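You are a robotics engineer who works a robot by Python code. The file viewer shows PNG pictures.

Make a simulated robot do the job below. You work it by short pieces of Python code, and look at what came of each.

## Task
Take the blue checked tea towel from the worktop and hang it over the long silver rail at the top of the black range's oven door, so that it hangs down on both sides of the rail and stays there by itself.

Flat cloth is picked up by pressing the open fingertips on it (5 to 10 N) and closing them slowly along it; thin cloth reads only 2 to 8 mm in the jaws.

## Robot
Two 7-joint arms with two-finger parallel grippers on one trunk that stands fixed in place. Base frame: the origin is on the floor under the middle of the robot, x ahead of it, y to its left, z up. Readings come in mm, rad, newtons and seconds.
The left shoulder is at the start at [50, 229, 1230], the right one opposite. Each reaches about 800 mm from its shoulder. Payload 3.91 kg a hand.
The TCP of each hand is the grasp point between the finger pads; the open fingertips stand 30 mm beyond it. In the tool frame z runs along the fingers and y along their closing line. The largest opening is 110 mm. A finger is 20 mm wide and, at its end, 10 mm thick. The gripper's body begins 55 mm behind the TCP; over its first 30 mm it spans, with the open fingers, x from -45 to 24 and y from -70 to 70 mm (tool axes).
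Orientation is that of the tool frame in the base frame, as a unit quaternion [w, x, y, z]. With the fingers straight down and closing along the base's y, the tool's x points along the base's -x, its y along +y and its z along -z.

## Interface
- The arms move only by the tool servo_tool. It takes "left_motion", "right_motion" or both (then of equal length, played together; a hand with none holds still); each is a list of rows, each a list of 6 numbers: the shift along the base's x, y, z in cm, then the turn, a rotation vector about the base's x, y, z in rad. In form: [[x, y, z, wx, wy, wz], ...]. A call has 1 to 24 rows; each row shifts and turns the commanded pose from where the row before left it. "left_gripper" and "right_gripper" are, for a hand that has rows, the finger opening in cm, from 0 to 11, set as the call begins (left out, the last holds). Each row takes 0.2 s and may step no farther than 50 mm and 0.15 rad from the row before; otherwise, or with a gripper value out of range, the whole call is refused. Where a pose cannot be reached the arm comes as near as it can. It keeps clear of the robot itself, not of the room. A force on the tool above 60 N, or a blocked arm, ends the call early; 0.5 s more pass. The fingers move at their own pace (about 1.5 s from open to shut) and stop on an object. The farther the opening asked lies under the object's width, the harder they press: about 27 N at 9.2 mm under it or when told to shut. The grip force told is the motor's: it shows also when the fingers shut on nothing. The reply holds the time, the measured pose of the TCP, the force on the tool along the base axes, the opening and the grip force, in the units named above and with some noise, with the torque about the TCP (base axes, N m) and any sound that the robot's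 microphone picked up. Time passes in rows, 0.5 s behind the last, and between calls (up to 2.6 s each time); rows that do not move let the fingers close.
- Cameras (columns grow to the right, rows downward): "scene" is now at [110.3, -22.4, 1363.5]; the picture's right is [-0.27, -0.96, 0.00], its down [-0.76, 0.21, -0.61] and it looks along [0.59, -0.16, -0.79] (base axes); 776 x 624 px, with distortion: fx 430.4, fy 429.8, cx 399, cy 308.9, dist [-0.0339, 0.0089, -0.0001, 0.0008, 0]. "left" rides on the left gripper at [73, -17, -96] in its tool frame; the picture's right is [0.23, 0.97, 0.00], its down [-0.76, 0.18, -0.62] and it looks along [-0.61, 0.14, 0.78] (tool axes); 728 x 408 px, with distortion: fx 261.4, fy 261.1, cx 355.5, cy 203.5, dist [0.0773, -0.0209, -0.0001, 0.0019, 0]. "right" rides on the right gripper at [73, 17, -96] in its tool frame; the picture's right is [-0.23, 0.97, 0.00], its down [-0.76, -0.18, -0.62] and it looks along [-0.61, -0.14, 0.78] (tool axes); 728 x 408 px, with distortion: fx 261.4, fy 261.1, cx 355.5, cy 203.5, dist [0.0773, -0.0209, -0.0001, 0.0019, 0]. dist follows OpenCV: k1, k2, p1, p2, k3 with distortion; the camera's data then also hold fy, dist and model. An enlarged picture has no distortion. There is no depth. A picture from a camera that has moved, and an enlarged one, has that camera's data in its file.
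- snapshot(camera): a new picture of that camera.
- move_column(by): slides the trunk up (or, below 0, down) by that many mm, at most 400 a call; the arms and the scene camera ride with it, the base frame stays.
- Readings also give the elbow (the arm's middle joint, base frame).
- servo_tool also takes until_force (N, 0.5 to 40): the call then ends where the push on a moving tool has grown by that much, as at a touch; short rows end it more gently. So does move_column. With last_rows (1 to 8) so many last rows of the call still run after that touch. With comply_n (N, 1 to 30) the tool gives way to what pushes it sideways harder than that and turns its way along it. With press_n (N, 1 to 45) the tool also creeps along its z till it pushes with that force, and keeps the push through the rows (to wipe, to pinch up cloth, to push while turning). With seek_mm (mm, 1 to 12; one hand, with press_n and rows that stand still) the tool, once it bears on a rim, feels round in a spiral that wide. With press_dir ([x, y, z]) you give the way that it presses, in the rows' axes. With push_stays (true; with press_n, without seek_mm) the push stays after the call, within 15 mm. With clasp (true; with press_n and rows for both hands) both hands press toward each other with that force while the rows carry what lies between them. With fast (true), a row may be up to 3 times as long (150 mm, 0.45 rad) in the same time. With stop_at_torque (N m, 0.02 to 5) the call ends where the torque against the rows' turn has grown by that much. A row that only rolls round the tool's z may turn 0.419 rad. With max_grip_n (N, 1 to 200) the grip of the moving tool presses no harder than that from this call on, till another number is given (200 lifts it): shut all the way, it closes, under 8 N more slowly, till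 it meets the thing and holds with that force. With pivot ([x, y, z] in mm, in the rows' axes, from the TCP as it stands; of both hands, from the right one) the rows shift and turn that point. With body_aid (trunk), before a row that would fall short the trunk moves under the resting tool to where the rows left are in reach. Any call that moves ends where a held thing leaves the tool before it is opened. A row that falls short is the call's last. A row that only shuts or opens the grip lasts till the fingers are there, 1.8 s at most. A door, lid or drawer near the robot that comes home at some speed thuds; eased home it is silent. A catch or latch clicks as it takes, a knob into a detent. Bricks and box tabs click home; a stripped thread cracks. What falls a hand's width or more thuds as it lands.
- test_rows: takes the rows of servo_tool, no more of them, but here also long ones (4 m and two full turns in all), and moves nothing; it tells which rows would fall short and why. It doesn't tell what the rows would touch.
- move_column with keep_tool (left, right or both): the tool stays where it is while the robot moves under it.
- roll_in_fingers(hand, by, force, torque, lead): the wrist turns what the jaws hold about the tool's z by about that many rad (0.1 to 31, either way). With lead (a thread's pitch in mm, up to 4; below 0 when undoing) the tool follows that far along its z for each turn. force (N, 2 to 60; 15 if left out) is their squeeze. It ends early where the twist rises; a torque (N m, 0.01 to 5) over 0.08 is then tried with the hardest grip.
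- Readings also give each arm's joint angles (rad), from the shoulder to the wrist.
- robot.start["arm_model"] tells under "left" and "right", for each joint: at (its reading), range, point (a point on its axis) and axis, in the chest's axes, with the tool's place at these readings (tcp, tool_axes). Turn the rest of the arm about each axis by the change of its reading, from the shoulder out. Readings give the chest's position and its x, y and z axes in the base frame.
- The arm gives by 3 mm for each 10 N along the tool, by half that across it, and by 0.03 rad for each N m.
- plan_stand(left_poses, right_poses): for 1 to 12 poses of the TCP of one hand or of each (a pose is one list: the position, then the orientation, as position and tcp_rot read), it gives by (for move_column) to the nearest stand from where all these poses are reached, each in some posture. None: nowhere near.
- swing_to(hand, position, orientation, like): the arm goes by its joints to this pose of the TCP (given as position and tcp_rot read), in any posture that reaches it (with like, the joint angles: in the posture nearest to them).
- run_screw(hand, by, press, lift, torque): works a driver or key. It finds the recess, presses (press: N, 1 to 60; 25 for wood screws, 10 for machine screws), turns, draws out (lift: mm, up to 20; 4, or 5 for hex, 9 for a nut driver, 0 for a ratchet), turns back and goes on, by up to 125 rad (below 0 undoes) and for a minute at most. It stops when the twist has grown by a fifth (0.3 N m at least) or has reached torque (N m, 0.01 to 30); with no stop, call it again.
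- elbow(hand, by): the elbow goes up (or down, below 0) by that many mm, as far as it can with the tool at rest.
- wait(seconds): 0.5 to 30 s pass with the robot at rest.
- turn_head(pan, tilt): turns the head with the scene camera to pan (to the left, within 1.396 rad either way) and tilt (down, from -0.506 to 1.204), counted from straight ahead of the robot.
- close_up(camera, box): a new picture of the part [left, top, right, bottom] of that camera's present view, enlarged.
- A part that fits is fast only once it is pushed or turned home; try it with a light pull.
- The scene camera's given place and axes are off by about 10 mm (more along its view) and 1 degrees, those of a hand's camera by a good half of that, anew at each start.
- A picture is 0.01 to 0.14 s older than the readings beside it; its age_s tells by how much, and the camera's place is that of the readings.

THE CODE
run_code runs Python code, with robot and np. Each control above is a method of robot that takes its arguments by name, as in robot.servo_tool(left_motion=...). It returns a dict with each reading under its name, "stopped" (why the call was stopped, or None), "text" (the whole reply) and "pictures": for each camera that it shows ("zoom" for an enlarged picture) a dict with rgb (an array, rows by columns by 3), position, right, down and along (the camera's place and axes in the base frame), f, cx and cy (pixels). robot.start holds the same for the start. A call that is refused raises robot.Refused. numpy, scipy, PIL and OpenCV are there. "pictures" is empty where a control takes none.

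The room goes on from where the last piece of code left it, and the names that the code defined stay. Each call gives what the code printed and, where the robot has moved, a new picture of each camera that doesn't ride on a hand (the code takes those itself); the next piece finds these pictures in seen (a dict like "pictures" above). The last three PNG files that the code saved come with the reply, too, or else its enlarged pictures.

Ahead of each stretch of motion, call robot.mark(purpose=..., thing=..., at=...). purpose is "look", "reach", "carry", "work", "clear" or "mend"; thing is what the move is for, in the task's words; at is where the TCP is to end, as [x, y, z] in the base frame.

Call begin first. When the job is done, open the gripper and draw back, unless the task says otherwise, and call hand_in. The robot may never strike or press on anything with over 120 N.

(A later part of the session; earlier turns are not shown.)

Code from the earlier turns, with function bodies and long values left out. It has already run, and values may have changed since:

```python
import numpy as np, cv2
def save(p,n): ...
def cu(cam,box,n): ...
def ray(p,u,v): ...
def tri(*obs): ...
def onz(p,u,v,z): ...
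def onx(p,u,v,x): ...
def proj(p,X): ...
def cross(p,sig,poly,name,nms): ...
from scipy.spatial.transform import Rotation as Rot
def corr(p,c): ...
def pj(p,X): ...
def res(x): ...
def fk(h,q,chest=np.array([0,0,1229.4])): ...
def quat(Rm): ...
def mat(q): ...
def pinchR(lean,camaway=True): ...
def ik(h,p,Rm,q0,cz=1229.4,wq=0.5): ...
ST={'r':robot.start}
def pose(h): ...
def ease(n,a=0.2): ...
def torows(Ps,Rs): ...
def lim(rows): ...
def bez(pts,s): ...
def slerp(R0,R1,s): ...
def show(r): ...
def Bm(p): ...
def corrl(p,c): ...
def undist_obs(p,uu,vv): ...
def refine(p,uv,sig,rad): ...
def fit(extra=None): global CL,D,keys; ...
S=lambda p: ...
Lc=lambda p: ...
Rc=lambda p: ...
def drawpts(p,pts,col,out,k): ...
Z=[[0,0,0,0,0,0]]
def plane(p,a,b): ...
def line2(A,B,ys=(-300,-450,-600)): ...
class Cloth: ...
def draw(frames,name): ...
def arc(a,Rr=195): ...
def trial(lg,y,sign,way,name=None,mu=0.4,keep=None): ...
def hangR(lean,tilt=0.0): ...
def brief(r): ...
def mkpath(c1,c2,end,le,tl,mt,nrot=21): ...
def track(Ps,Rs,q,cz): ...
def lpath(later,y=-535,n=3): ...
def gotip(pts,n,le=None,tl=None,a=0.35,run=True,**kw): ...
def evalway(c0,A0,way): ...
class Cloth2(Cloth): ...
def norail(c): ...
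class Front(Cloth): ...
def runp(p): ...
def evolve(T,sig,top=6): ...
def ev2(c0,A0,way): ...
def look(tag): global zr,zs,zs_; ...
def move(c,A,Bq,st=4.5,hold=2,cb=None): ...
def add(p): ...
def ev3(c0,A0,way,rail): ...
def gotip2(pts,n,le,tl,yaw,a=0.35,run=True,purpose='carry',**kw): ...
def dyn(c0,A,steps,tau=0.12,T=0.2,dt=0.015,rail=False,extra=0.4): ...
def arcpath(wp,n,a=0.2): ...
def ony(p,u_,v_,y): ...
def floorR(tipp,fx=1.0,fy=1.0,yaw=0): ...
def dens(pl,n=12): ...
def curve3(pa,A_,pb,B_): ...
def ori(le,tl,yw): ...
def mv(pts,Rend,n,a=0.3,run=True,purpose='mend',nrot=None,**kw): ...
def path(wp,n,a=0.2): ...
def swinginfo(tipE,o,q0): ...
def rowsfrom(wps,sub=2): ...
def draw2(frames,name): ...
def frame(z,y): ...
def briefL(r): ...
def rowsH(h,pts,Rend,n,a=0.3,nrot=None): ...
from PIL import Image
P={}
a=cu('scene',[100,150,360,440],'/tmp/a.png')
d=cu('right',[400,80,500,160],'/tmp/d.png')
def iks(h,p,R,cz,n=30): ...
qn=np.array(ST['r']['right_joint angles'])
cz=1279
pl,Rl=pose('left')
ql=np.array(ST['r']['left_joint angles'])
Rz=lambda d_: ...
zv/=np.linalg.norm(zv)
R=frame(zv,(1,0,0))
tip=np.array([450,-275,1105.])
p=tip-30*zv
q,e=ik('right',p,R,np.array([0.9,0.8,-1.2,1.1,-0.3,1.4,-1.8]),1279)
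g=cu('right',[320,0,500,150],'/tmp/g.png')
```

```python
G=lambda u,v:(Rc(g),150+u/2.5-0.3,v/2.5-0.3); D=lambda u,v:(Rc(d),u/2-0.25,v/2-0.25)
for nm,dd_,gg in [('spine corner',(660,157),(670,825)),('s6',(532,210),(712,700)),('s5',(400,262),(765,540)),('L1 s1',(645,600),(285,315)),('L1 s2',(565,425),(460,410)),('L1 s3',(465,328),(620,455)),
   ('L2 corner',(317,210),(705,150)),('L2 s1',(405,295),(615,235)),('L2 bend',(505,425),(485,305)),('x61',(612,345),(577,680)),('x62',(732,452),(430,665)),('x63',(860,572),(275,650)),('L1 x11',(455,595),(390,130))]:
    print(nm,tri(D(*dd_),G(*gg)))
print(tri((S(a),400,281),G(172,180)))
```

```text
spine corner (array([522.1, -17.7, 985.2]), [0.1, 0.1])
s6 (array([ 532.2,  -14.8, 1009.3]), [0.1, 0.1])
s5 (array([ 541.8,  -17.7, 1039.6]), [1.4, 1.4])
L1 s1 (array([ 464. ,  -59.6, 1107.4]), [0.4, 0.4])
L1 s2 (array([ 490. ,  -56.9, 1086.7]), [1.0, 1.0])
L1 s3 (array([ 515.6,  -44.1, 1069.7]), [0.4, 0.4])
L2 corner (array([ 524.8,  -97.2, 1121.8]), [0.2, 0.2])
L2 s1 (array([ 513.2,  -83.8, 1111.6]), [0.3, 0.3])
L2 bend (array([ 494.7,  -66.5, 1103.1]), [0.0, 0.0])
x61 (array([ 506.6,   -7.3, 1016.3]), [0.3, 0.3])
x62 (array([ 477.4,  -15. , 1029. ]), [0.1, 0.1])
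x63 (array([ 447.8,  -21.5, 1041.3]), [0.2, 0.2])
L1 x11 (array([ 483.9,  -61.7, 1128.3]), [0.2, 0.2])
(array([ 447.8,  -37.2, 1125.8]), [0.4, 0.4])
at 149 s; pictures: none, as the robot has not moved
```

```python
pl,Rl=pose('left')
td=np.array([0.3,-0.95,0]); ax=np.cross([0,0,-1],td); ax/=np.linalg.norm(ax)
RL=Rot.from_rotvec(ax*np.radians(45)).as_matrix()@Rz(-8)@Rl; print(RL.round(2))
rl,Pl=rowsH('left',[(500,-20,1250),(445,-30,1310)],RL,12)
zv=np.array([-0.05,0.94,0.34]); RR=frame(zv,(1,0,0))
rr,Pr=rowsH('right',[(450,-270,1180)],RR,12)
print(lim(rl),lim(rr)); t=robot.test_rows(left_motion=rl,right_motion=rr)['text']; print(t)
print(ik('left',Pl[-1],RL,ql,1279))
if 'short' not in t:
    robot.mark(purpose='mend',thing='blue checked tea towel',at=[float(v) for v in Pl[-1]])
    r=robot.servo_tool(left_motion=rl,right_motion=rr); briefL(r); brief(r)
    for c_ in ['left','right']:
        P[c_]=robot.snapshot(camera=c_)['pictures'][c_]; save(P[c_],f'/tmp/{c_}.png')
```

```text
[[-0.46  0.85  0.25]
 [ 0.51  0.49 -0.71]
 [-0.72 -0.19 -0.66]]
(np.float64(21.5), np.float64(0.094)) (np.float64(7.5), np.float64(0.047))
every row is in reach
(array([ 1.64 ,  0.556, -1.061,  1.862, -1.458,  1.232, -2.737]), np.float64(0.001741465604321508))
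Ltip [ 444.8  -30.3 1310.6] F [0.1, 0.4, -0.5] grip 4.4 4.7 q [1.663, 0.565, -1.089, 1.861, -1.438, 1.211, -2.74] elbow [318.0, 381.6, 1313.6] None
tip [ 448.4 -271.1 1179.1] F [0.9, 0.7, 0.5] grip 49.7 0.1 q [0.763, 1.093, -0.949, 1.304, 0.051, 1.567, -1.808] elbow [166.2, -496.0, 1172.4] None []
at 153 s; pictures: scene, left.png, right.png
```

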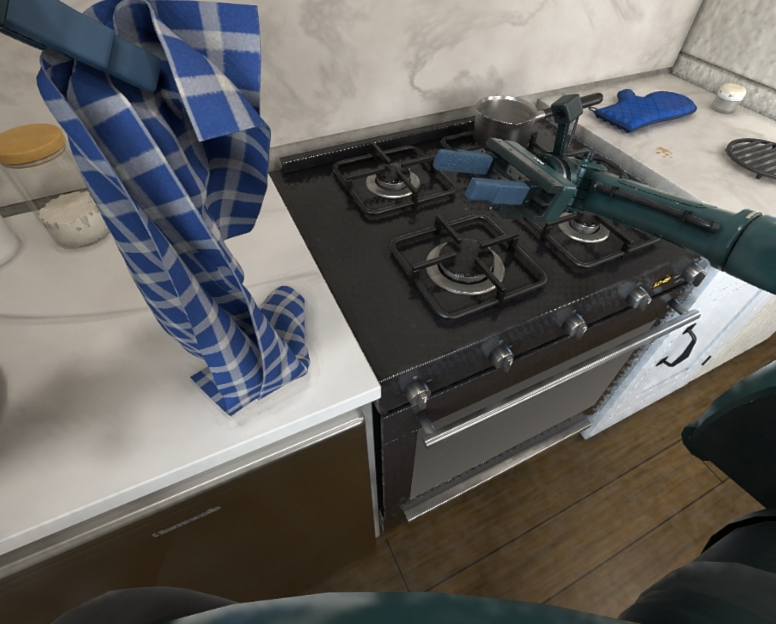

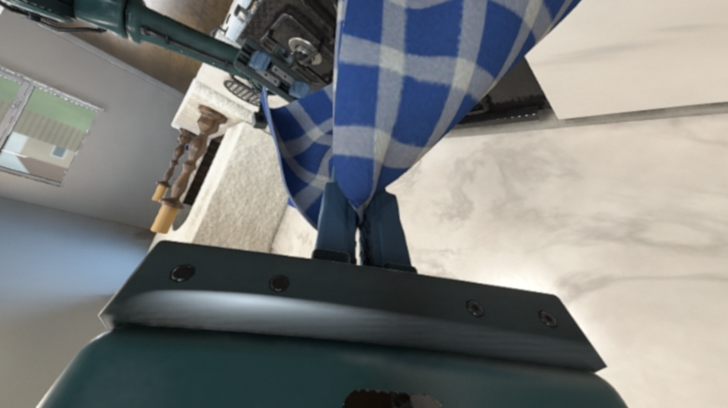

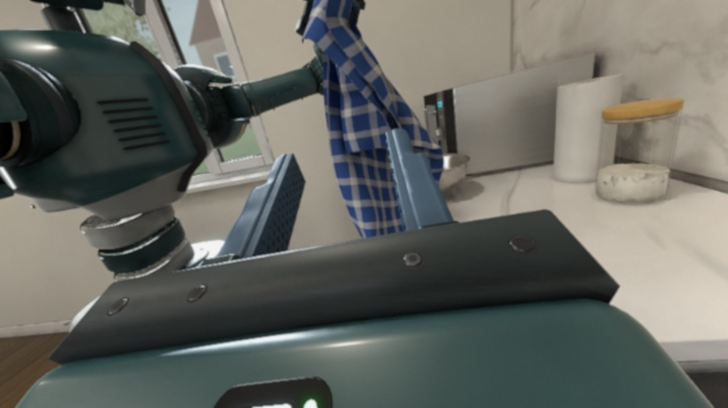

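```python
g=cu('right',[280,0,460,170],'/tmp/g.png'); a=cu('scene',[90,0,330,260],'/tmp/a.png')
Image.open('/tmp/g.png').crop((150,0,600,409)).resize((1125,1022),Image.LANCZOS).save('/tmp/g2.png')
```

```text
/tmp/g.png (409, 728, 3) {'position': array([ 472.8, -413.1, 1205.7]), 'right': array([ 0.973,  0.121, -0.197]), 'down': array([-0.145, -0.341, -0.929]), 'along': array([-0.18 ,  0.932, -0.314]), 'f': 654.1, 'cx': 329.0, 'cy': 491.3, 'age_s': 0.036}
/tmp/a.png (628, 776, 3) {'position': array([ 108.7,  -38.3, 1417. ]), 'right': array([-0.434, -0.901,  0.   ]), 'down': array([-0.677,  0.326, -0.66 ]), 'along': array([ 0.595, -0.287, -0.751]), 'f': 1005.9, 'cx': 840.4, 'cy': 743.0, 'age_s': 0.039}
at 153 s; pictures: g.png, a.png, g2.png
```

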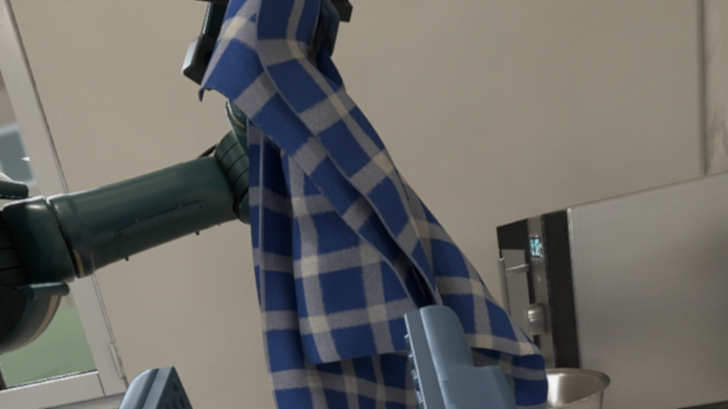

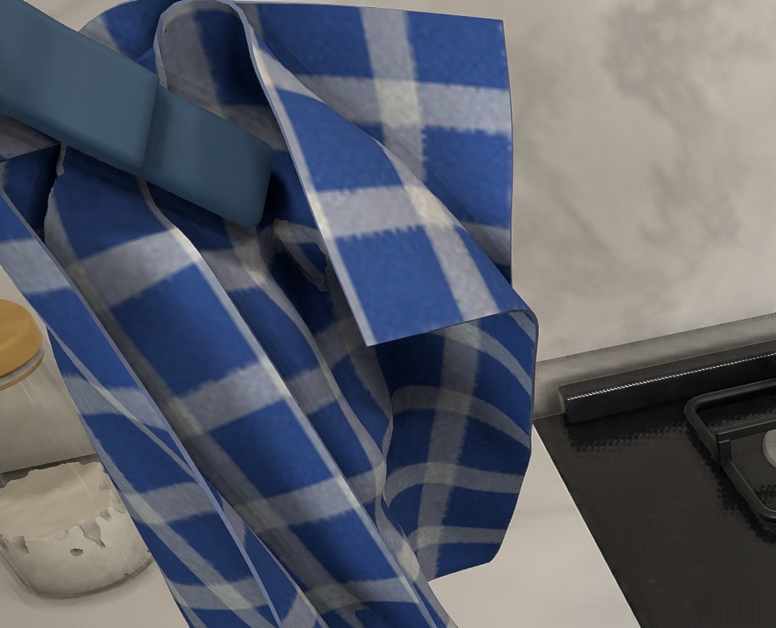

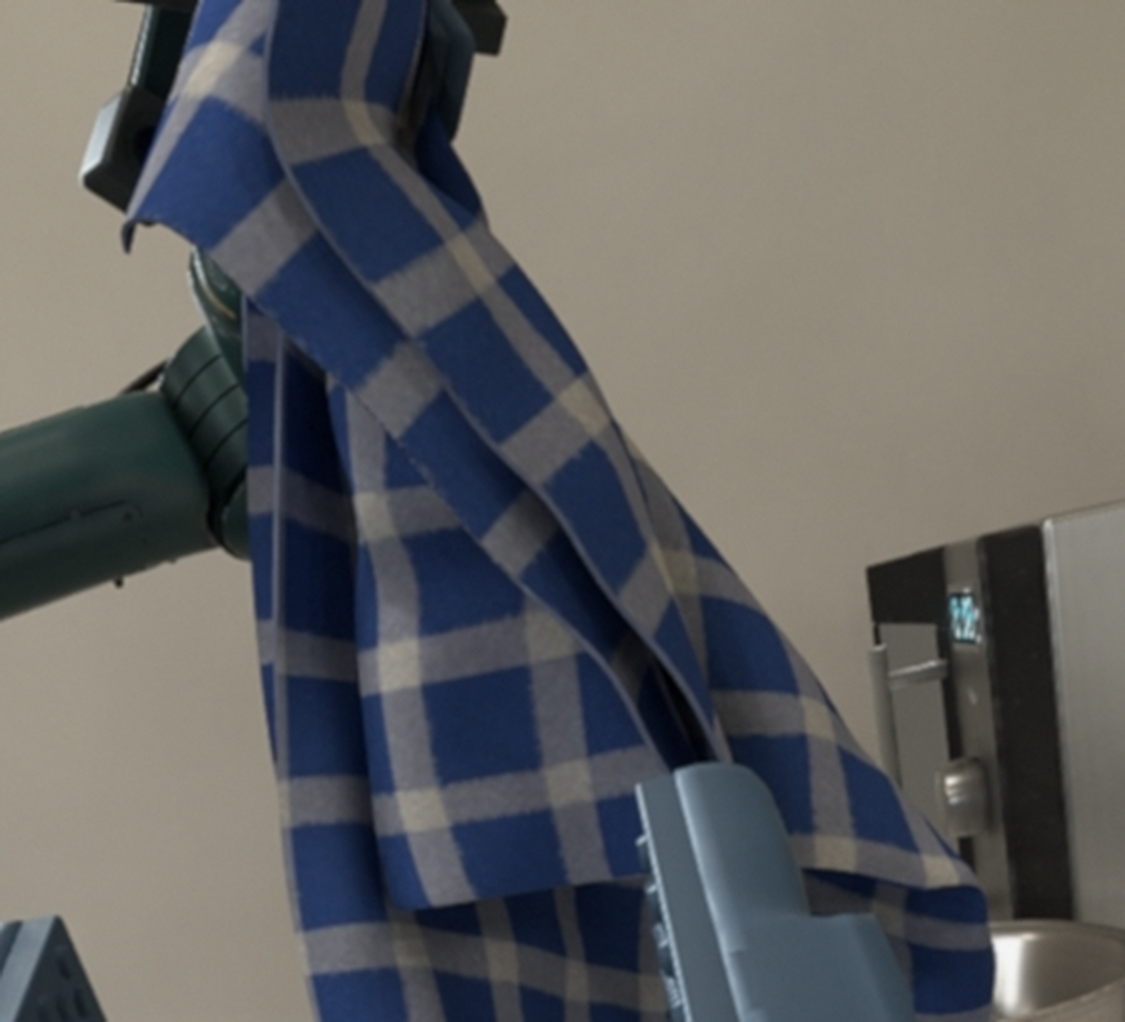

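```python
G=lambda u,v:(Rc(g),150+u/2.5-0.3,v/2.5-0.3)
def epi(obs,p2,ys=(-130,-100,-70,-40,-10)):
    o,dd=ray(*obs); X=np.array([o+dd*(y-o[1])/dd[1] for y in ys]); return np.c_[X,proj(p2,X)].round(0)
for nm,uv in [('corner',(128,250)),('s2',(230,275)),('s3',(380,415)),('s4',(503,557)),('s5',(625,680)),('x51',(553,635)),('x61',(560,790)),('L2 s1',(272,130)),('L2s2',(395,312)),('L2s3',(520,465)),('L2s4',(635,615))]:
    print(nm); print(epi(G(*uv),S(a)))
a2=cu('scene',[190,90,290,250],'/tmp/a2.png')
```

```text
corner
[[ 407. -130. 1272.  664.  315.]
 [ 399. -100. 1279.  567.  321.]
 [ 391.  -70. 1286.  456.  329.]
 [ 383.  -40. 1294.  327.  337.]
 [ 376.  -10. 1301.  176.  348.]]
s2
[[ 422. -130. 1265.  650.  316.]
 [ 416. -100. 1271.  556.  322.]
 [ 409.  -70. 1278.  450.  330.]
 [ 403.  -40. 1285.  329.  338.]
 [ 397.  -10. 1291.  191.  347.]]
s3
[[ 440. -130. 1240.  641.  362.]
 [ 436. -100. 1244.  555.  375.]
 [ 432.  -70. 1249.  461.  389.]
 [ 428.  -40. 1253.  357.  405.]
 [ 424.  -10. 1257.  243.  422.]]
s4
[[ 456. -130. 1216.  636.  407.]
 [ 453. -100. 1217.  557.  425.]
 [ 450.  -70. 1219.  472.  444.]
 [ 448.  -40. 1220.  381.  465.]
 [ 445.  -10. 1222.  284.  487.]]
s5
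[[ 472. -130. 1193.  631.  439.]
 [ 471. -100. 1192.  557.  460.]
 [ 470.  -70. 1192.  479.  482.]
 [ 469.  -40. 1191.  398.  505.]
 [ 468.  -10. 1190.  312.  530.]]
x51
[[ 461. -130. 1202.  636.  431.]
 [ 459. -100. 1203.  560.  452.]
 [ 457.  -70. 1203.  479.  474.]
 [ 455.  -40. 1203.  394.  497.]
 [ 453.  -10. 1203.  303.  522.]]
x61
[[ 458. -130. 1178.  647.  490.]
 [ 456. -100. 1176.  576.  518.]
 [ 453.  -70. 1173.  501.  547.]
 [ 451.  -40. 1171.  423.  577.]
 [ 448.  -10. 1168.  342.  608.]]
L2 s1
[[ 433. -130. 1282.  631.  245.]
 [ 428. -100. 1290.  531.  239.]
 [ 423.  -70. 1299.  418.  232.]
 [ 418.  -40. 1307.  288.  225.]
 [ 413.  -10. 1316.  138.  215.]]
L2s2
[[ 446. -130. 1254.  630.  317.]
 [ 442. -100. 1259.  540.  322.]
 [ 439.  -70. 1265.  441.  329.]
 [ 435.  -40. 1270.  332.  336.]
 [ 431.  -10. 1276.  210.  344.]]
L2s3
[[ 461. -130. 1228.  627.  368.]
 [ 459. -100. 1231.  544.  380.]
 [ 457.  -70. 1234.  456.  394.]
 [ 455.  -40. 1237.  361.  409.]
 [ 453.  -10. 1240.  258.  425.]]
L2s4
[[ 475. -130. 1203.  625.  413.]
 [ 474. -100. 1203.  549.  431.]
 [ 474.  -70. 1203.  469.  450.]
 [ 473.  -40. 1203.  385.  470.]
 [ 472.  -10. 1203.  296.  491.]]
/tmp/a2.png (628, 776, 3) {'position': array([ 108.7,  -38.3, 1417. ]), 'right': array([-0.434, -0.901,  0.   ]), 'down': array([-0.677,  0.326, -0.66 ]), 'along': array([ 0.595, -0.287, -0.751]), 'f': 1653.9, 'cx': 1006.5, 'cy': 855.7, 'age_s': 0.039}
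at 153 s; pictures: a2.png
```

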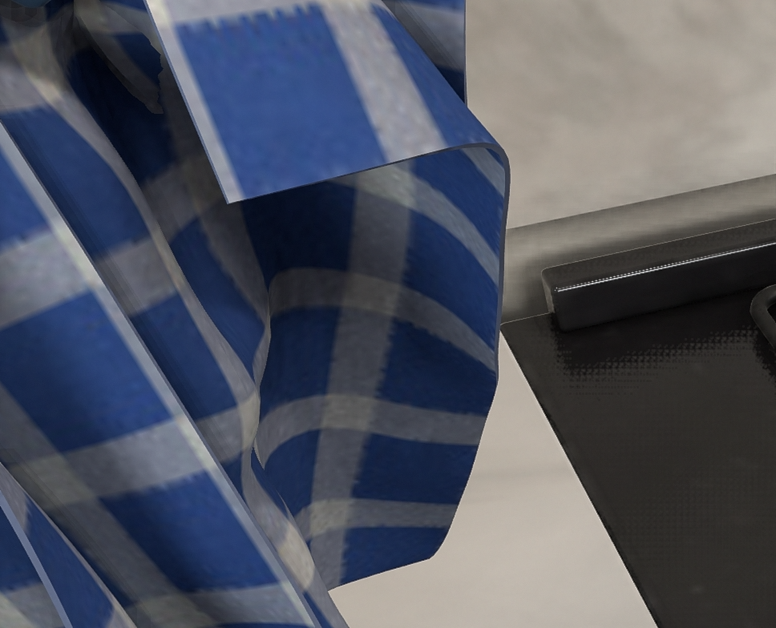

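```python
A2=lambda u,v:(S(a2),u,v)
H={}
for nm,aa,gg in [('s2',(502,185),(230,275)),('s3',(502,275),(380,415)),('s4',(497,365),(503,557)),('s5',(480,432),(625,680)),('s6',(452,515),(680,785)),('x51',(352,412),(553,635)),('x61',(330,517),(560,790))]:
    H[nm],e=tri(A2(*aa),G(*gg)); print(nm,H[nm],e)
def ondist(obs,X,L):
    o,dd=ray(*obs); t=(X-o)@dd; h2=L*L-np.sum((o+dd*t-X)**2); 
    return [(o+dd*(t+s*np.sqrt(max(h2,0)))).round(1) for s in(-1,1)],round(h2)
print(np.linalg.norm(H['x51']-H['s5']),np.linalg.norm(H['x61']-H['s6']))
for L in (28,31):
    print('x41',ondist(A2(380,290),H['s4'],L)); print('x31',ondist(A2(387,185),H['s3'],L))
L2s1=tri((S(a),511,243),G(272,130)); print(L2s1)
print(tri((S(a),511,105),G(275,0)))
```

```text
s2 [ 413.4  -92.7 1271.6] [1.5, 1.5]
s3 [ 434.4  -92.1 1244. ] [1.7, 1.7]
s4 [ 450.8  -89.1 1216. ] [2.2, 2.2]
s5 [ 468.7  -83.9 1189.9] [2.5, 2.5]
s6 [ 475.   -73.  1166.8] [3.7, 3.7]
x51 [ 457.4  -58.1 1204.3] [1.7, 1.7]
x61 [ 454.9  -47.3 1176.6] [6.2, 6.2]
31.63368457830982 34.06669928243709
x41 ([array([ 448.9,  -70.1, 1236.5]), array([ 471. ,  -71.7, 1224.5])], 159)
x31 ([array([ 430.2,  -75.1, 1265.8]), array([ 456.4,  -77.5, 1253.3])], 213)
x41 ([array([ 443.9,  -69.8, 1239.2]), array([ 476. ,  -72.1, 1221.8])], 336)
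x31 ([array([ 425.5,  -74.7, 1268.1]), array([ 461.1,  -78. , 1251.1])], 390)
(array([ 426.7,  -94.1, 1291.2]), [0.6, 0.6])
(array([ 434.3, -101.3, 1314.6]), [7.2, 7.2])
at 153 s; pictures: none, as the robot has not moved
```

```python
hem=np.array([0.55,0.06,-0.83]); hem/=np.linalg.norm(hem); nn=np.cross([0,1,0],hem); nn*=np.sign(nn[0])/np.linalg.norm(nn); yy=np.cross(hem,nn); yy*=np.sign(yy[1])
an=np.radians(30); dG=np.cos(an)*yy+np.sin(an)*nn; cG=np.cos(an)*nn-np.sin(an)*yy; RG=frame(dG,cG); print(RG.round(2))
M=np.array([449,-91,1230.])
mv([M-90*dG,M-35*dG],RG,9,right_gripper=4.5)
P['right']=robot.snapshot(camera='right')['pictures']['right']; save(P['right'],'/tmp/right.png')
g=cu('right',[230,20,480,240],'/tmp/g.png'); a=cu('scene',[170,60,370,260],'/tmp/a.png')
```

```text
[[-0.55  0.74  0.39]
 [-0.06 -0.5   0.86]
 [ 0.83  0.45  0.32]]
(np.float64(29.0), np.float64(0.123)) every row is in reach
tip [ 436.2 -120.1 1218.9] F [-0.6, -0.9, 0.0] grip 44.9 0.0 q [0.415, 1.136, -0.693, 2.101, 0.269, 0.496, -2.735] elbow [123.1, -507.0, 1154.2] None []
/tmp/g.png (409, 728, 3) {'position': array([ 360.4, -241.5, 1245.5]), 'right': array([ 0.843, -0.474,  0.255]), 'down': array([ 0.049, -0.404, -0.913]), 'along': array([ 0.536,  0.782, -0.317]), 'f': 497.9, 'cx': 365.4, 'cy': 339.2, 'age_s': 0.027}
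/tmp/a.png (628, 776, 3) {'position': array([ 108.7,  -38.3, 1417.6]), 'right': array([-0.434, -0.901,  0.   ]), 'down': array([-0.677,  0.326, -0.66 ]), 'along': array([ 0.595, -0.287, -0.751]), 'f': 1319.3, 'cx': 790.4, 'cy': 778.5, 'age_s': 0.03}
at 156 s; pictures: scene, right.png, g.png, a.png
```

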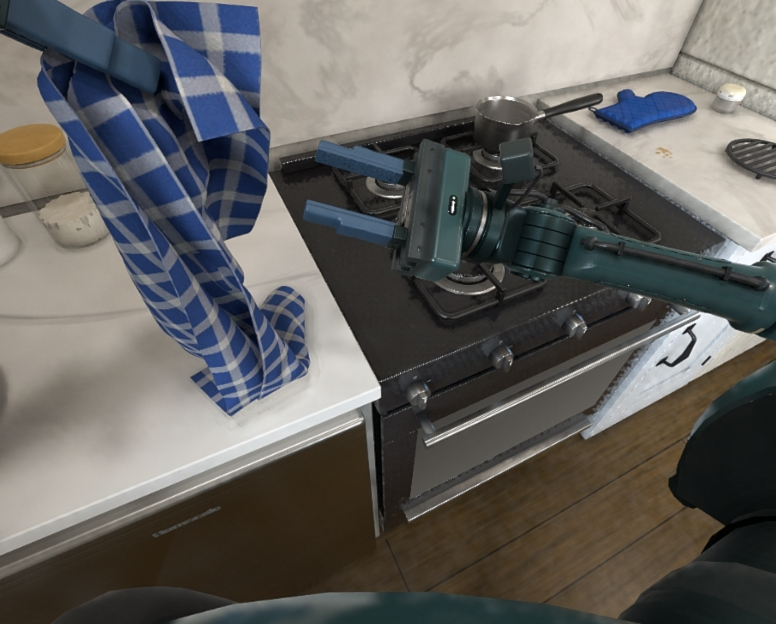

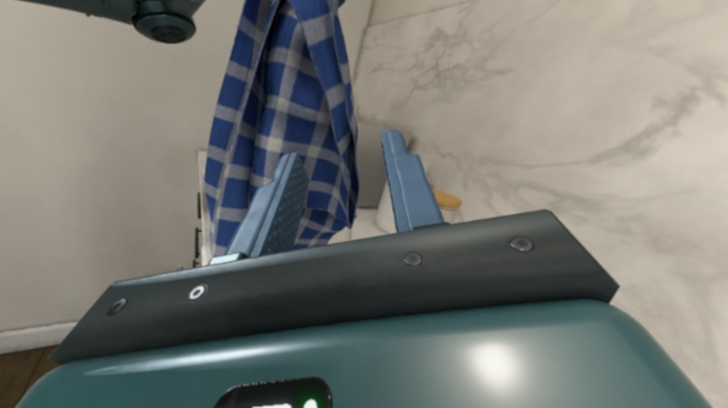

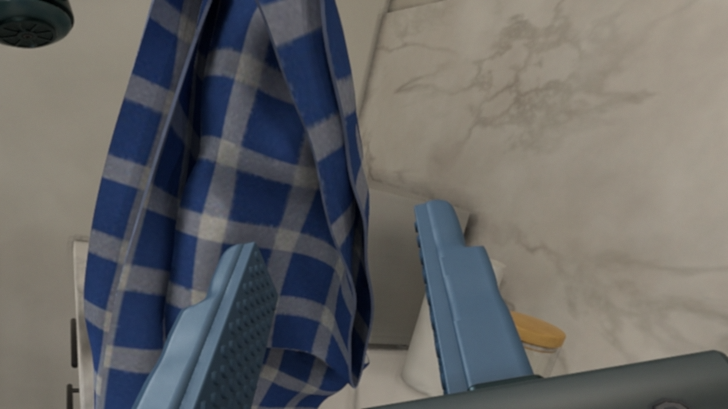

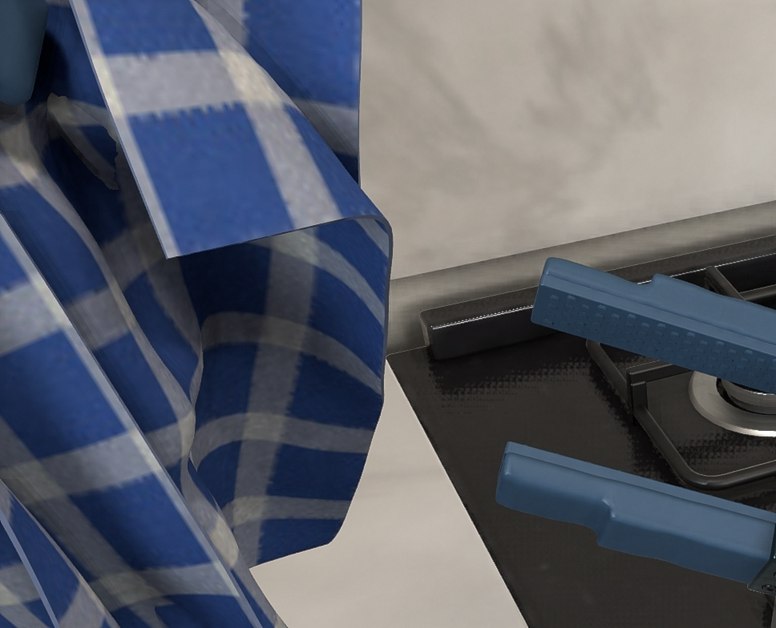

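```python
pr,Rr=pose('right'); tipr=pr+30*Rr[:,2]
for nm,aa,gg in [('s3',(502,275),(313,142)),('s4',(497,365),(336,240)),('x31',(387,185),(305,177)),('x41',(380,290),(287,240)),('x51',(352,412),(262,305)),('s5',(480,432),(345,315))]:
    X,e=tri(A2(*aa),(Rc(g),*gg)); print(nm,X,e,((X-tipr)@Rr).round(1))
qr=np.array(ST['r']['right_joint angles'])
def ori2(le,tl,yw): return ori(le,tl,yw)@np.diag([-1.,-1,1])
for nm,tip,o,cz_ in [('high',(335,-387,1400),(0,50,0),1279),('back',(470,-387,1400),(0,50,0),1279),('feed',(430,-387,1250),(0,30,0),1279),('low',(400,-387,860),(0,15,0),900),('front',(270,-387,740),(0,15,0),800),('end',(300,-387,440),(0,15,0),783),('end45',(330,-387,440),(0,45,0),783)]:
    R=ori2(*o); q,e=ik('right',np.array(tip)-30*R[:,2],R,np.array([1.5,0.6,-1.2,1.6,1.2,1.2,-1.5]),cz_); print(nm,q.round(2),round(e,1),fk('right',q,np.array([0,0,cz_]))[2][3].round(0))
```

```text
s3 [ 432.5  -92.1 1244.9] [1.6, 1.6] [22.  -4.9 31.1]
s4 [ 449.9  -89.2 1215.6] [1.4, 1.4] [-12.2  -6.9  31. ]
x31 [ 445.8  -75.5 1245.2] [12.0, 12.0] [13.9 -3.3 50.7]
x41 [ 447.   -70.1 1222.2] [13.5, 13.5] [ -6.2 -15.6  48.4]
x51 [ 447.5  -59.4 1193.9] [15.9, 15.9] [-30.6 -33.5  48.8]
s5 [ 465.6  -83.9 1187.8] [0.9, 0.9] [-44.3 -10.6  32.7]
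high [ 2.22 -0.4   1.08  2.03  1.54  2.01 -3.  ] 41.8 [ 277. -124. 1463.]
back [ 1.9  -0.37  1.01  1.86  2.    2.01 -2.82] 0.0 [ 326. -132. 1384.]
feed [ 1.74  1.46 -1.18  2.05 -1.59  1.63 -0.99] 0.0 [ 102. -535. 1296.]
low [ 1.84  1.38 -1.28  1.95 -1.45  1.85 -0.98] 0.0 [ 123. -530.  926.]
front [ 1.53  1.82 -0.87  2.35 -1.23  1.8  -0.98] 0.0 [ -11. -533.  815.]
end [ 1.13  1.72 -1.71  2.32 -2.14  0.91 -0.79] 0.0 [  24. -538.  792.]
end45 [ 0.95  1.76 -1.9   2.34  2.86  0.6   0.17] 0.0 [  14. -537.  801.]
at 156 s; pictures: none, as the robot has not moved
```

```python
for nm,aa,gg in [('x41',(380,290),(305,177)),('x51',(352,412),(287,240)),('x61',(330,517),(262,305))]:
    X,e=tri(A2(*aa),(Rc(g),*gg)); print(nm,X,e,((X-tipr)@Rr).round(1))
```

```text
x41 [ 444.   -69.5 1236.3] [2.5, 2.5] [  7.1 -11.7  52.3]
x51 [ 446.9  -57.6 1210. ] [2.4, 2.4] [-17.  -27.5  55.3]
x61 [ 447.9  -47.  1181.1] [6.4, 6.4] [-42.2 -45.2  55.5]
at 156 s; pictures: none, as the robot has not moved
```

```python
tgt=tipr+Rr@np.array([1,-1,64.])
mv([tgt],Rr,6,right_gripper=3.2)
g=cu('right',[230,60,480,280],'/tmp/g.png'); a=cu('scene',[170,60,370,260],'/tmp/a.png')
```

```text
(np.float64(15.2), np.float64(0.0)) every row is in reach
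tip [ 460.4  -64.8 1239.5] F [-0.2, -0.4, 0.9] grip 31.6 0.0 q [0.6, 0.942, -0.787, 2.077, 0.082, 0.309, -2.573] elbow [170.3, -475.0, 1124.5] None []
/tmp/g.png (409, 728, 3) {'position': array([ 383.7, -187.2, 1266.2]), 'right': array([ 0.843, -0.474,  0.254]), 'down': array([ 0.049, -0.404, -0.914]), 'along': array([ 0.536,  0.783, -0.317]), 'f': 492.6, 'cx': 365.3, 'cy': 265.2, 'age_s': 0.035}
/tmp/a.png (628, 776, 3) {'position': array([ 108.8,  -38.2, 1417.9]), 'right': array([-0.434, -0.901,  0.   ]), 'down': array([-0.677,  0.326, -0.66 ]), 'along': array([ 0.595, -0.287, -0.751]), 'f': 1319.3, 'cx': 790.4, 'cy': 778.5, 'age_s': 0.037}
at 157 s; pictures: scene, g.png, a.png
```

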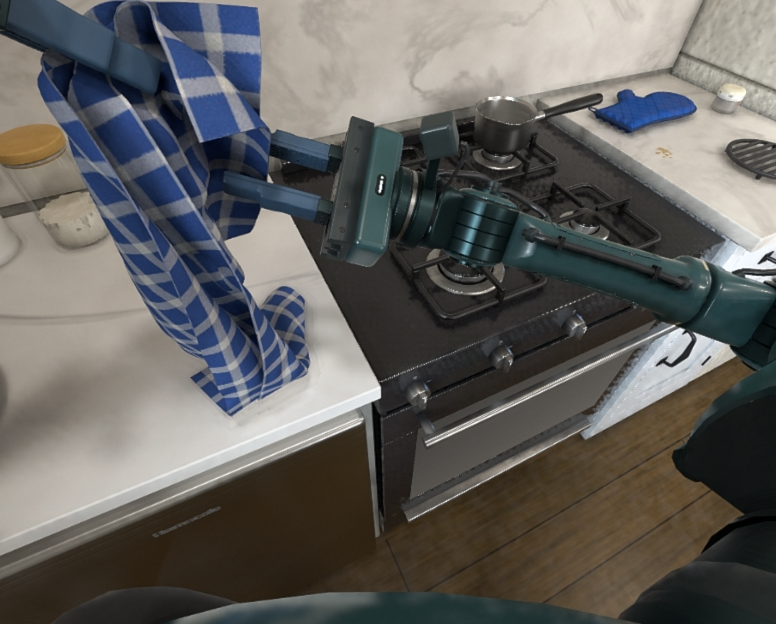

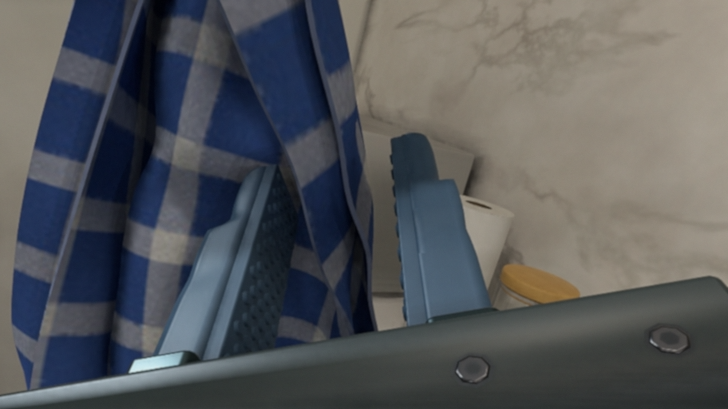

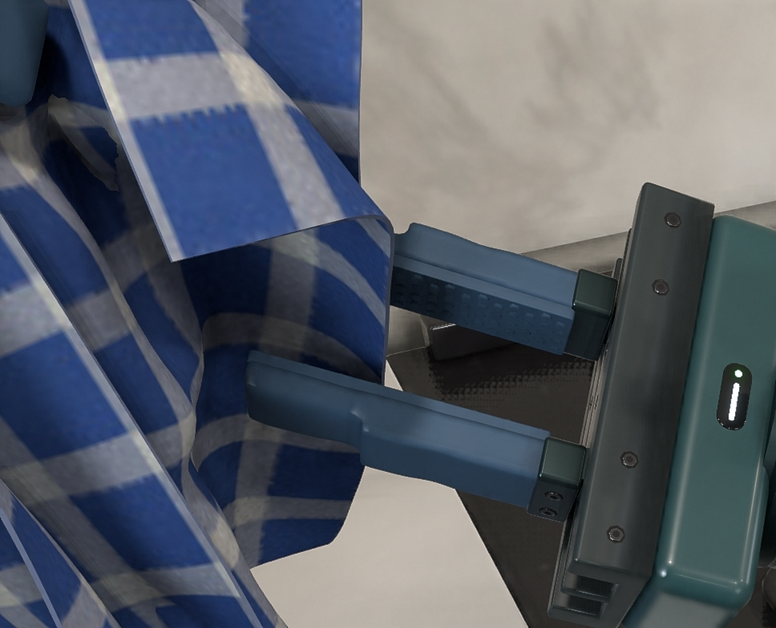

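```python
pr,Rr=pose('right'); st=Rr@np.array([0,-1,3.])/10
robot.mark(purpose='mend',thing='blue checked tea towel',at=[float(v) for v in pr+10*st])
r=robot.servo_tool(right_motion=[[float(st[0]),float(st[1]),float(st[2]),0,0,0]]+Z*4,right_gripper=0); brief(r); briefL(r)
g=cu('right',[230,60,480,280],'/tmp/g.png'); a=cu('scene',[170,60,370,260],'/tmp/a.png')
```

```text
tip [ 460.   -62.3 1239.4] F [0.0, 0.0, 0.2] grip 2.9 26.7 q [0.606, 0.934, -0.794, 2.075, 0.079, 0.3, -2.573] elbow [170.9, -469.1, 1126.3] None []
Ltip [ 445.   -30.3 1310.4] F [0.4, 0.3, -1.9] grip 4.4 5.0 q [1.663, 0.565, -1.089, 1.861, -1.438, 1.21, -2.742] elbow [318.0, 381.6, 1313.6] None
/tmp/g.png (409, 728, 3) {'position': array([ 384.8, -183.5, 1266.2]), 'right': array([ 0.843, -0.474,  0.255]), 'down': array([ 0.049, -0.403, -0.914]), 'along': array([ 0.536,  0.783, -0.317]), 'f': 492.6, 'cx': 365.3, 'cy': 265.2, 'age_s': 0.018}
/tmp/a.png (628, 776, 3) {'position': array([ 108.7,  -38.3, 1417.9]), 'right': array([-0.434, -0.901,  0.   ]), 'down': array([-0.677,  0.326, -0.66 ]), 'along': array([ 0.595, -0.287, -0.751]), 'f': 1319.3, 'cx': 790.4, 'cy': 778.5, 'age_s': 0.022}
at 159 s; pictures: scene, g.png, a.png
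```

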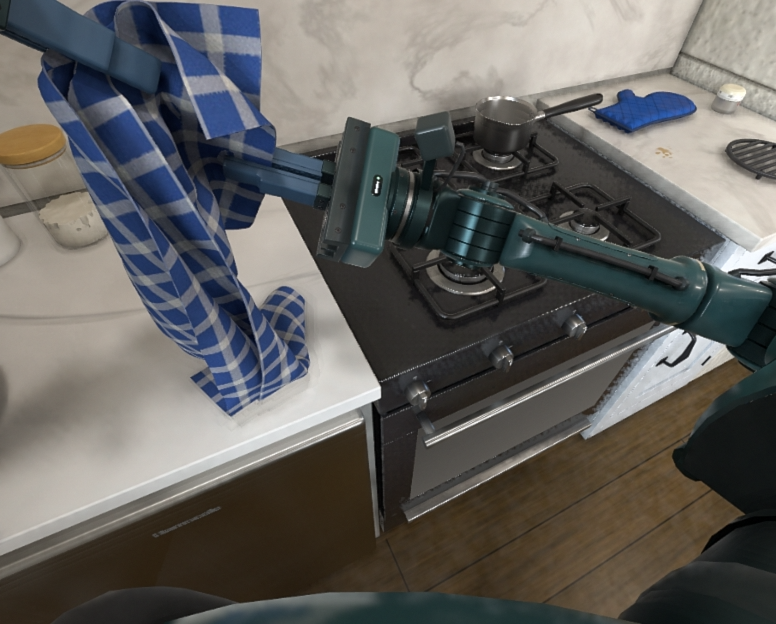

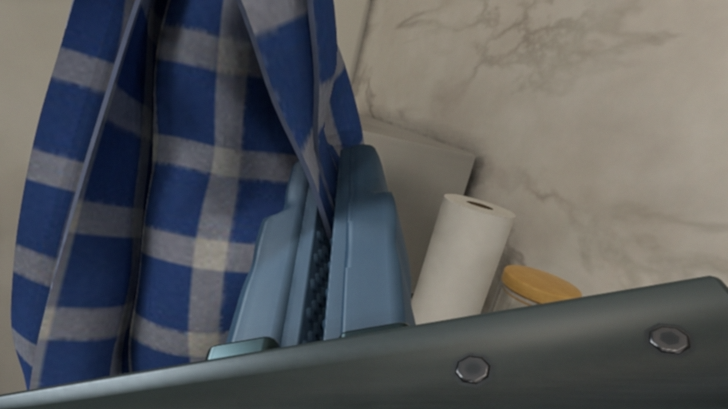

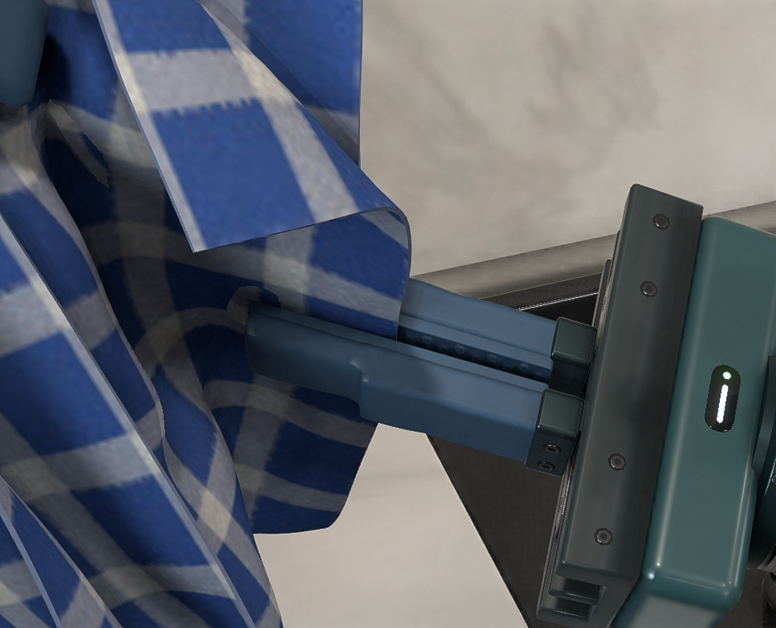

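```python
pl,Rl=pose('left'); tl_=pl+30*Rl[:,2]
RLp=frame((0,0,-1),(0,1,0))
rl,Pl=rowsH('left',[tl_-150*Rl[:,2],(300,350,1330),(225,430,1170)],RLp,21,a=0.25)
rl=Z*3+rl
RH=ori2(0,55,0)
rr,Pr=rowsH('right',[(480,-130,1330),(500,-170,1550)],RH,18,a=0.25,nrot=16)
rr=Z*6+rr
print(lim(rl),lim(rr)); print(robot.test_rows(left_motion=rl,right_motion=rr)['text'])
q=np.array(ST['r']['right_joint angles']); Rcur=pose('right')[1]; pcur=pose('right')[0]
for row in rr[6:]:
    pcur=pcur+10*np.array(row[:3]); Rcur=Rot.from_rotvec(row[3:]).as_matrix()@Rcur
    q,e=ik('right',pcur,Rcur,q,1279); print(q.round(2),round(e,1),fk('right',q,np.array([0,0,1279]))[2][3].round(0))
```

```text
(np.float64(38.7), np.float64(0.08)) (np.float64(30.1), np.float64(0.136))
every row is in reach
[ 0.62  0.95 -0.8   2.09  0.08  0.29 -2.57] 0.0 [ 172. -473. 1131.]
[ 0.66  0.99 -0.83  2.12  0.07  0.23 -2.54] 0.0 [ 172. -481. 1145.]
[ 0.78  1.07 -0.9   2.16  0.07  0.15 -2.49] 0.0 [ 173. -493. 1172.]
[ 1.04  1.17 -1.1   2.21  0.08  0.05 -2.42] 0.0 [ 174. -507. 1216.]
[ 1.55  1.24 -1.54  2.26  0.22 -0.05 -2.44] 0.0 [ 170. -516. 1277.]
[ 2.13  1.22 -2.03  2.28  0.47 -0.11 -2.56] 0.0 [ 160. -513. 1338.]
[ 2.59  1.1  -2.4   2.28  0.68 -0.14 -2.62] 0.0 [ 143. -499. 1401.]
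[ 2.84  0.96 -2.57  2.25  1.1  -0.16 -2.91] 0.0 [ 121. -476. 1454.]
[ 2.94  0.86 -2.57  2.23  1.27 -0.27 -3.  ] 8.7 [ 108. -456. 1483.]
[ 2.97  0.79 -2.5   2.2   1.32 -0.43 -3.  ] 22.1 [ 105. -442. 1498.]
[ 2.97  0.74 -2.41  2.17  1.35 -0.6  -3.  ] 36.8 [ 106. -428. 1511.]
[ 2.97  0.67 -2.34  2.12  1.38 -0.76 -3.  ] 52.2 [ 107. -411. 1524.]
[ 2.97  0.61 -2.29  2.06  1.39 -0.89 -3.  ] 68.1 [ 109. -394. 1536.]
[ 2.97  0.56 -2.26  2.01  1.4  -0.98 -3.  ] 83.9 [ 109. -381. 1543.]
[ 2.97  0.54 -2.24  1.96  1.39 -1.03 -3.  ] 96.2 [ 110. -374. 1547.]
[ 2.97  0.53 -2.23  1.92  1.38 -1.04 -3.  ] 104.5 [ 110. -371. 1549.]
[ 2.97  0.53 -2.23  1.9   1.38 -1.05 -3.  ] 109.1 [ 110. -371. 1549.]
[ 2.97  0.53 -2.22  1.9   1.38 -1.05 -3.  ] 110.6 [ 110. -371. 1549.]
at 159 s; pictures: scene
```

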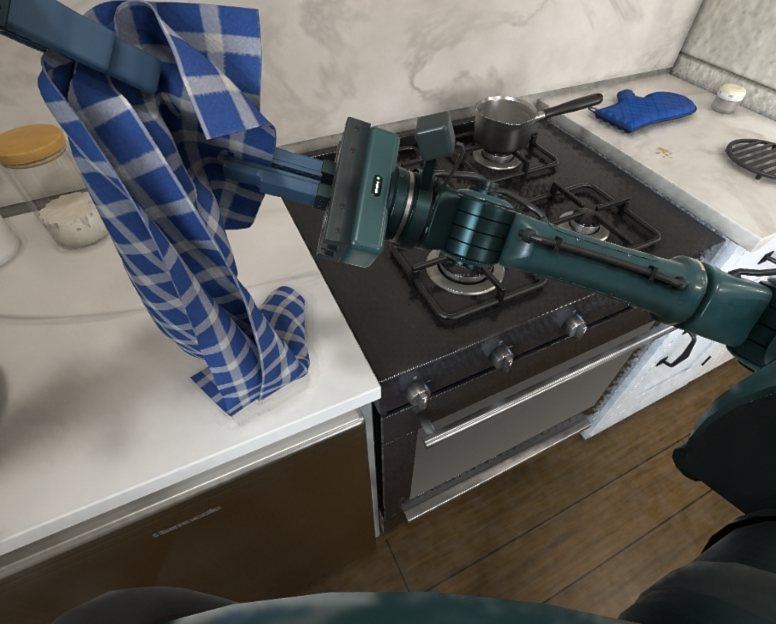

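```python
qr=np.array(ST['r']['right_joint angles']); CH=np.array([0,0,1279.])
for tip,o in [((500,-190,1550),(0,55,0)),((500,-190,1550),(0,45,0)),((480,-250,1550),(0,50,0)),((335,-387,1400),(0,45,0)),((335,-387,1400),(0,30,0)),((335,-387,1400),(0,20,0)),((470,-387,1400),(0,45,0)),((470,-387,1400),(0,30,0))]:
    R=ori2(*o); s=iks('right',np.array(tip)-30*R[:,2],R,1279,n=40); s=s[(s[:,5]>0)] if len(s) else s
    print(tip,o); 
    if len(s): s=s[np.argsort(s[:,9])]; print(s[::max(1,len(s)//6)].round(2))
```

```text
(500, -190, 1550) (0, 55, 0)
[[   2.08    0.47   -0.82    1.46   -2.08    2.01   -0.86  290.26 -357.51 1428.25]
 [   2.54    0.63   -1.56    1.46   -1.57    1.59   -0.75  198.13 -396.53 1494.66]
 [   2.75    0.61   -1.89    1.46   -1.36    1.4    -0.77  156.11 -390.04 1522.56]
 [  -0.3     2.57    1.11    1.46   -1.27    1.32   -0.79  137.94 -382.82 1534.2 ]
 [  -0.3     2.57    1.11    1.46   -1.27    1.32   -0.79  137.94 -382.82 1534.2 ]
 [  -0.3     2.57    1.11    1.46   -1.27    1.32   -0.79  137.94 -382.82 1534.2 ]
 [   2.97    0.51   -2.24    1.46   -1.11    1.2    -0.84  110.62 -366.1  1551.11]]
(500, -190, 1550) (0, 45, 0)
[[   2.22    0.45   -1.      1.24   -1.88    2.01   -0.89  271.43 -348.89 1460.96]
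 [   2.55    0.53   -1.59    1.24   -1.44    1.7    -0.86  205.37 -369.47 1508.44]]
(480, -250, 1550) (0, 50, 0)
[[   2.18    0.63   -0.92    1.42   -1.88    2.01   -0.93  256.03 -399.86 1436.72]
 [   2.18    0.63   -0.92    1.42   -1.88    2.01   -0.93  256.03 -399.86 1436.72]
 [   2.42    0.73   -1.33    1.42   -1.62    1.79   -0.88  207.65 -420.21 1466.35]
 [  -0.65    2.41    1.7     1.42   -1.56    1.74   -0.88  195.03 -422.29 1474.25]
 [  -0.19    2.49    0.96    1.42   -1.12    1.37   -0.97  109.58 -402.96 1529.41]
 [   2.97    0.64   -2.21    1.42   -1.11    1.36   -0.97  106.54 -401.03 1531.43]
 [   2.97    0.64   -2.21    1.42   -1.11    1.36   -0.97  106.54 -401.03 1531.43]
 [  -0.13    2.53    0.85    1.42   -1.05    1.32   -1.     96.76 -394.09 1537.99]
 [  -0.09    2.57    0.77    1.42   -0.98    1.27   -1.03   87.31 -386.15 1544.39]
 [  -0.09    2.57    0.77    1.42   -0.98    1.27   -1.03   87.31 -386.15 1544.39]
 [  -0.09    2.57    0.77    1.42   -0.98    1.27   -1.03   87.31 -386.15 1544.39]]
(335, -387, 1400) (0, 45, 0)
[[   1.66    1.4    -0.44    2.08   -1.45    2.01   -0.93  108.82 -533.15 1302.47]
 [   1.68    1.41   -0.46    2.08   -1.44    2.     -0.93  107.3  -533.39 1303.04]
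 [   1.99    1.46   -0.82    2.08   -1.41    1.93   -0.94   87.76 -535.72 1310.85]
 [   2.17    1.48   -1.01    2.08   -1.4     1.91   -0.95   81.68 -536.12 1313.47]
 [  -0.44    1.65    1.58    2.08   -1.37    1.86   -0.96   68.95 -536.48 1319.23]
 [   0.75    2.57   -0.24    2.08   -0.67    0.99   -1.47 -111.32 -401.87 1480.51]
 [   0.75    2.57   -0.24    2.08   -0.67    0.99   -1.47 -111.32 -401.87 1480.51]
 [   0.75    2.57   -0.24    2.08   -0.67    0.99   -1.47 -111.32 -401.87 1480.51]]
(335, -387, 1400) (0, 30, 0)
[[   2.69    1.34   -1.64    1.89   -1.26    2.01   -0.96   90.73 -526.08 1360.24]
 [   2.69    1.34   -1.64    1.89   -1.26    2.01   -0.96   90.73 -526.08 1360.24]
 [   2.69    1.34   -1.64    1.89   -1.26    2.01   -0.96   90.73 -526.08 1360.24]
 [   0.03    1.85    0.93    1.89   -1.19    1.88   -1.01   58.53 -522.65 1380.08]
 [   0.51    2.17    0.21    1.89   -0.95    1.55   -1.19  -19.15 -483.15 1443.76]
 [   0.51    2.17    0.21    1.89   -0.95    1.55   -1.19  -19.66 -482.66 1444.29]
 [   0.53    2.23    0.15    1.89   -0.9     1.49   -1.23  -30.34 -471.32 1456.04]
 [   0.53    2.26    0.12    1.89   -0.87    1.47   -1.25  -34.46 -466.24 1460.93]]
(335, -387, 1400) (0, 20, 0)
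[[   2.95    1.22   -2.04    1.76   -1.14    2.01   -1.01   82.77 -513.58 1399.23]
 [   2.95    1.22   -2.04    1.76   -1.14    2.01   -1.01   82.77 -513.58 1399.23]
 [   2.95    1.22   -2.04    1.76   -1.14    2.01   -1.01   82.77 -513.58 1399.23]
 [   2.95    1.22   -2.04    1.76   -1.14    2.01   -1.01   82.77 -513.58 1399.23]
 [  -0.18    1.93    1.09    1.76   -1.13    2.     -1.02   81.56 -513.34 1400.12]
 [   0.38    2.38    0.14    1.76   -0.75    1.56   -1.34  -14.34 -441.81 1496.  ]
 [   0.39    2.57   -0.03    1.76   -0.58    1.44   -1.5   -29.87 -398.39 1526.88]]
(470, -387, 1400) (0, 45, 0)
[[   1.52    1.02   -0.43    1.78   -1.91    2.01   -1.12  219.12 -489.4  1289.43]
 [   2.09    1.25   -1.22    1.78   -1.63    1.68   -1.05  146.93 -517.24 1342.54]
 [  -0.9     1.88    1.74    1.79   -1.59    1.63   -1.05  136.55 -518.35 1351.84]
 [  -0.31    1.92    1.02    1.79   -1.44    1.44   -1.06   97.45 -514.77 1391.28]
 [   2.     -0.4     1.11    1.79    1.84    1.93   -2.83  311.96 -124.39 1409.2 ]
 [   0.21    2.43    0.07    1.78   -0.85    0.89   -1.33   20.09 -431.13 1513.02]]
(470, -387, 1400) (0, 30, 0)
[[   1.97    1.04   -1.02    1.53   -1.66    2.01   -1.12  202.86 -488.52 1355.15]
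 [   2.02    1.06   -1.09    1.53   -1.63    1.98   -1.12  197.34 -490.32 1359.73]
 [  -0.6     2.05    1.32    1.53   -1.37    1.73   -1.13  145.68 -494.42 1409.07]
 [  -0.2     2.19    0.71    1.53   -1.12    1.49   -1.21  102.95 -474.72 1461.58]
 [  -0.06    2.32    0.44    1.53   -0.94    1.34   -1.3    82.17 -450.32 1494.64]
 [   0.02    2.56    0.11    1.53   -0.62    1.17   -1.49   64.   -398.33 1539.09]
 [   0.02    2.57    0.1     1.53   -0.61    1.16   -1.5    63.67 -396.09 1540.56]]
at 159 s; pictures: none, as the robot has not moved
```

```python
RH=ori2(0,55,0); tipH=np.array([490,-200,1555.])
qH,e=ik('right',tipH-30*RH[:,2],RH,np.array([2.25,0.6,-1.1,1.45,-1.8,1.8,-0.85]),1279); print(qH.round(2),e)
def jpath(qs,n,a=0.25,cz=1279):
    Q=bez(qs,ease(n,a)); F=[fk('right',q,np.array([0,0,cz])) for q in Q]
    Ps=np.array([f[0] for f in F]); Rs=np.array([f[1] for f in F]); p0,R0=pose('right')
    w=np.linspace(1,0,n+1); Ps=Ps+w[:,None]*(p0-Ps[0]); dR=Rot.from_matrix(R0@Rs[0].T).as_rotvec(); Rs=np.array([Rot.from_rotvec(dR*wi).as_matrix()@R_ for wi,R_ in zip(w,Rs)])
    return Ps,Rs,Q
Ps,Rs,Q=jpath([qr,qH],18)
for p_,R_,q in zip(Ps,Rs,Q): print((p_+30*R_[:,2]).round(0),R_[:,2].round(2),R_[:,0].round(2),q.round(2))
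rr=torows(Ps,Rs); print(lim(rr)); print(robot.test_rows(right_motion=rr)['text'])
```

```text
[ 2.27  0.6  -1.12  1.47 -1.82  1.85 -0.79] 0.00013070940517353514
[ 460.  -62. 1239.] [0.39 0.86 0.32] [-0.55 -0.06  0.83] [ 0.61  0.93 -0.79  2.08  0.08  0.3  -2.57]
[ 459.  -61. 1244.] [0.37 0.87 0.33] [-0.57 -0.07  0.82] [ 0.62  0.93 -0.8   2.07  0.06  0.31 -2.56]
[ 457.  -57. 1256.] [0.33 0.88 0.34] [-0.6  -0.08  0.8 ] [ 0.66  0.92 -0.8   2.06  0.02  0.35 -2.51]
[ 451.  -51. 1273.] [0.25 0.9  0.35] [-0.64 -0.11  0.76] [ 0.73  0.91 -0.82  2.03 -0.06  0.41 -2.44]
[ 442.  -42. 1294.] [0.15 0.93 0.33] [-0.7  -0.13  0.71] [ 0.82  0.89 -0.84  2.   -0.17  0.5  -2.34]
[ 431.  -32. 1312.] [0.03 0.97 0.25] [-0.75 -0.14  0.65] [ 0.95  0.87 -0.86  1.95 -0.31  0.62 -2.21]
[ 423.  -24. 1322.] [-0.05  0.99  0.14] [-0.79 -0.13  0.6 ] [ 1.07  0.84 -0.88  1.91 -0.45  0.73 -2.08]
[ 421.  -19. 1328.] [-0.1   1.   -0.01] [-0.83 -0.08  0.56] [ 1.19  0.82 -0.91  1.86 -0.59  0.85 -1.94]
[ 425.  -19. 1332.] [-0.09  0.98 -0.18] [-0.86  0.01  0.52] [ 1.32  0.79 -0.93  1.82 -0.73  0.96 -1.81]
[ 436.  -24. 1337.] [-0.04  0.94 -0.34] [-0.88  0.13  0.46] [ 1.44  0.77 -0.95  1.77 -0.87  1.07 -1.68]
[ 451.  -35. 1346.] [ 0.06  0.87 -0.49] [-0.88  0.28  0.39] [ 1.56  0.74 -0.98  1.73 -1.01  1.19 -1.55]
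[ 470.  -52. 1363.] [ 0.19  0.77 -0.61] [-0.84  0.44  0.3 ] [ 1.69  0.72 -1.    1.68 -1.15  1.3  -1.42]
[ 488.  -75. 1388.] [ 0.34  0.65 -0.68] [-0.76  0.61  0.2 ] [ 1.81  0.7  -1.03  1.64 -1.29  1.42 -1.29]
[ 502. -103. 1423.] [ 0.5   0.5  -0.71] [-0.63  0.77  0.1 ] [ 1.93  0.67 -1.05  1.59 -1.43  1.53 -1.16]
[ 508. -136. 1466.] [ 0.64  0.33 -0.69] [-0.44  0.9   0.02] [ 2.05  0.65 -1.07  1.55 -1.57  1.64 -1.02]
[ 505. -163. 1503.] [ 0.74  0.19 -0.65] [-0.26  0.97 -0.01] [ 2.15  0.63 -1.09  1.51 -1.68  1.73 -0.92]
[ 498. -184. 1532.] [ 0.79  0.08 -0.61] [-0.12  0.99 -0.01] [ 2.22  0.62 -1.11  1.49 -1.76  1.8  -0.85]
[ 492. -196. 1549.] [ 0.81  0.02 -0.58] [-0.03  1.   -0.  ] [ 2.26  0.61 -1.11  1.47 -1.81  1.83 -0.8 ]
[ 490. -200. 1555.] [ 0.82  0.   -0.57] [-0.  1. -0.] [ 2.27  0.6  -1.12  1.47 -1.82  1.85 -0.79]
(np.float64(50.5), np.float64(0.247))
every row is in reach
at 159 s; pictures: scene
```

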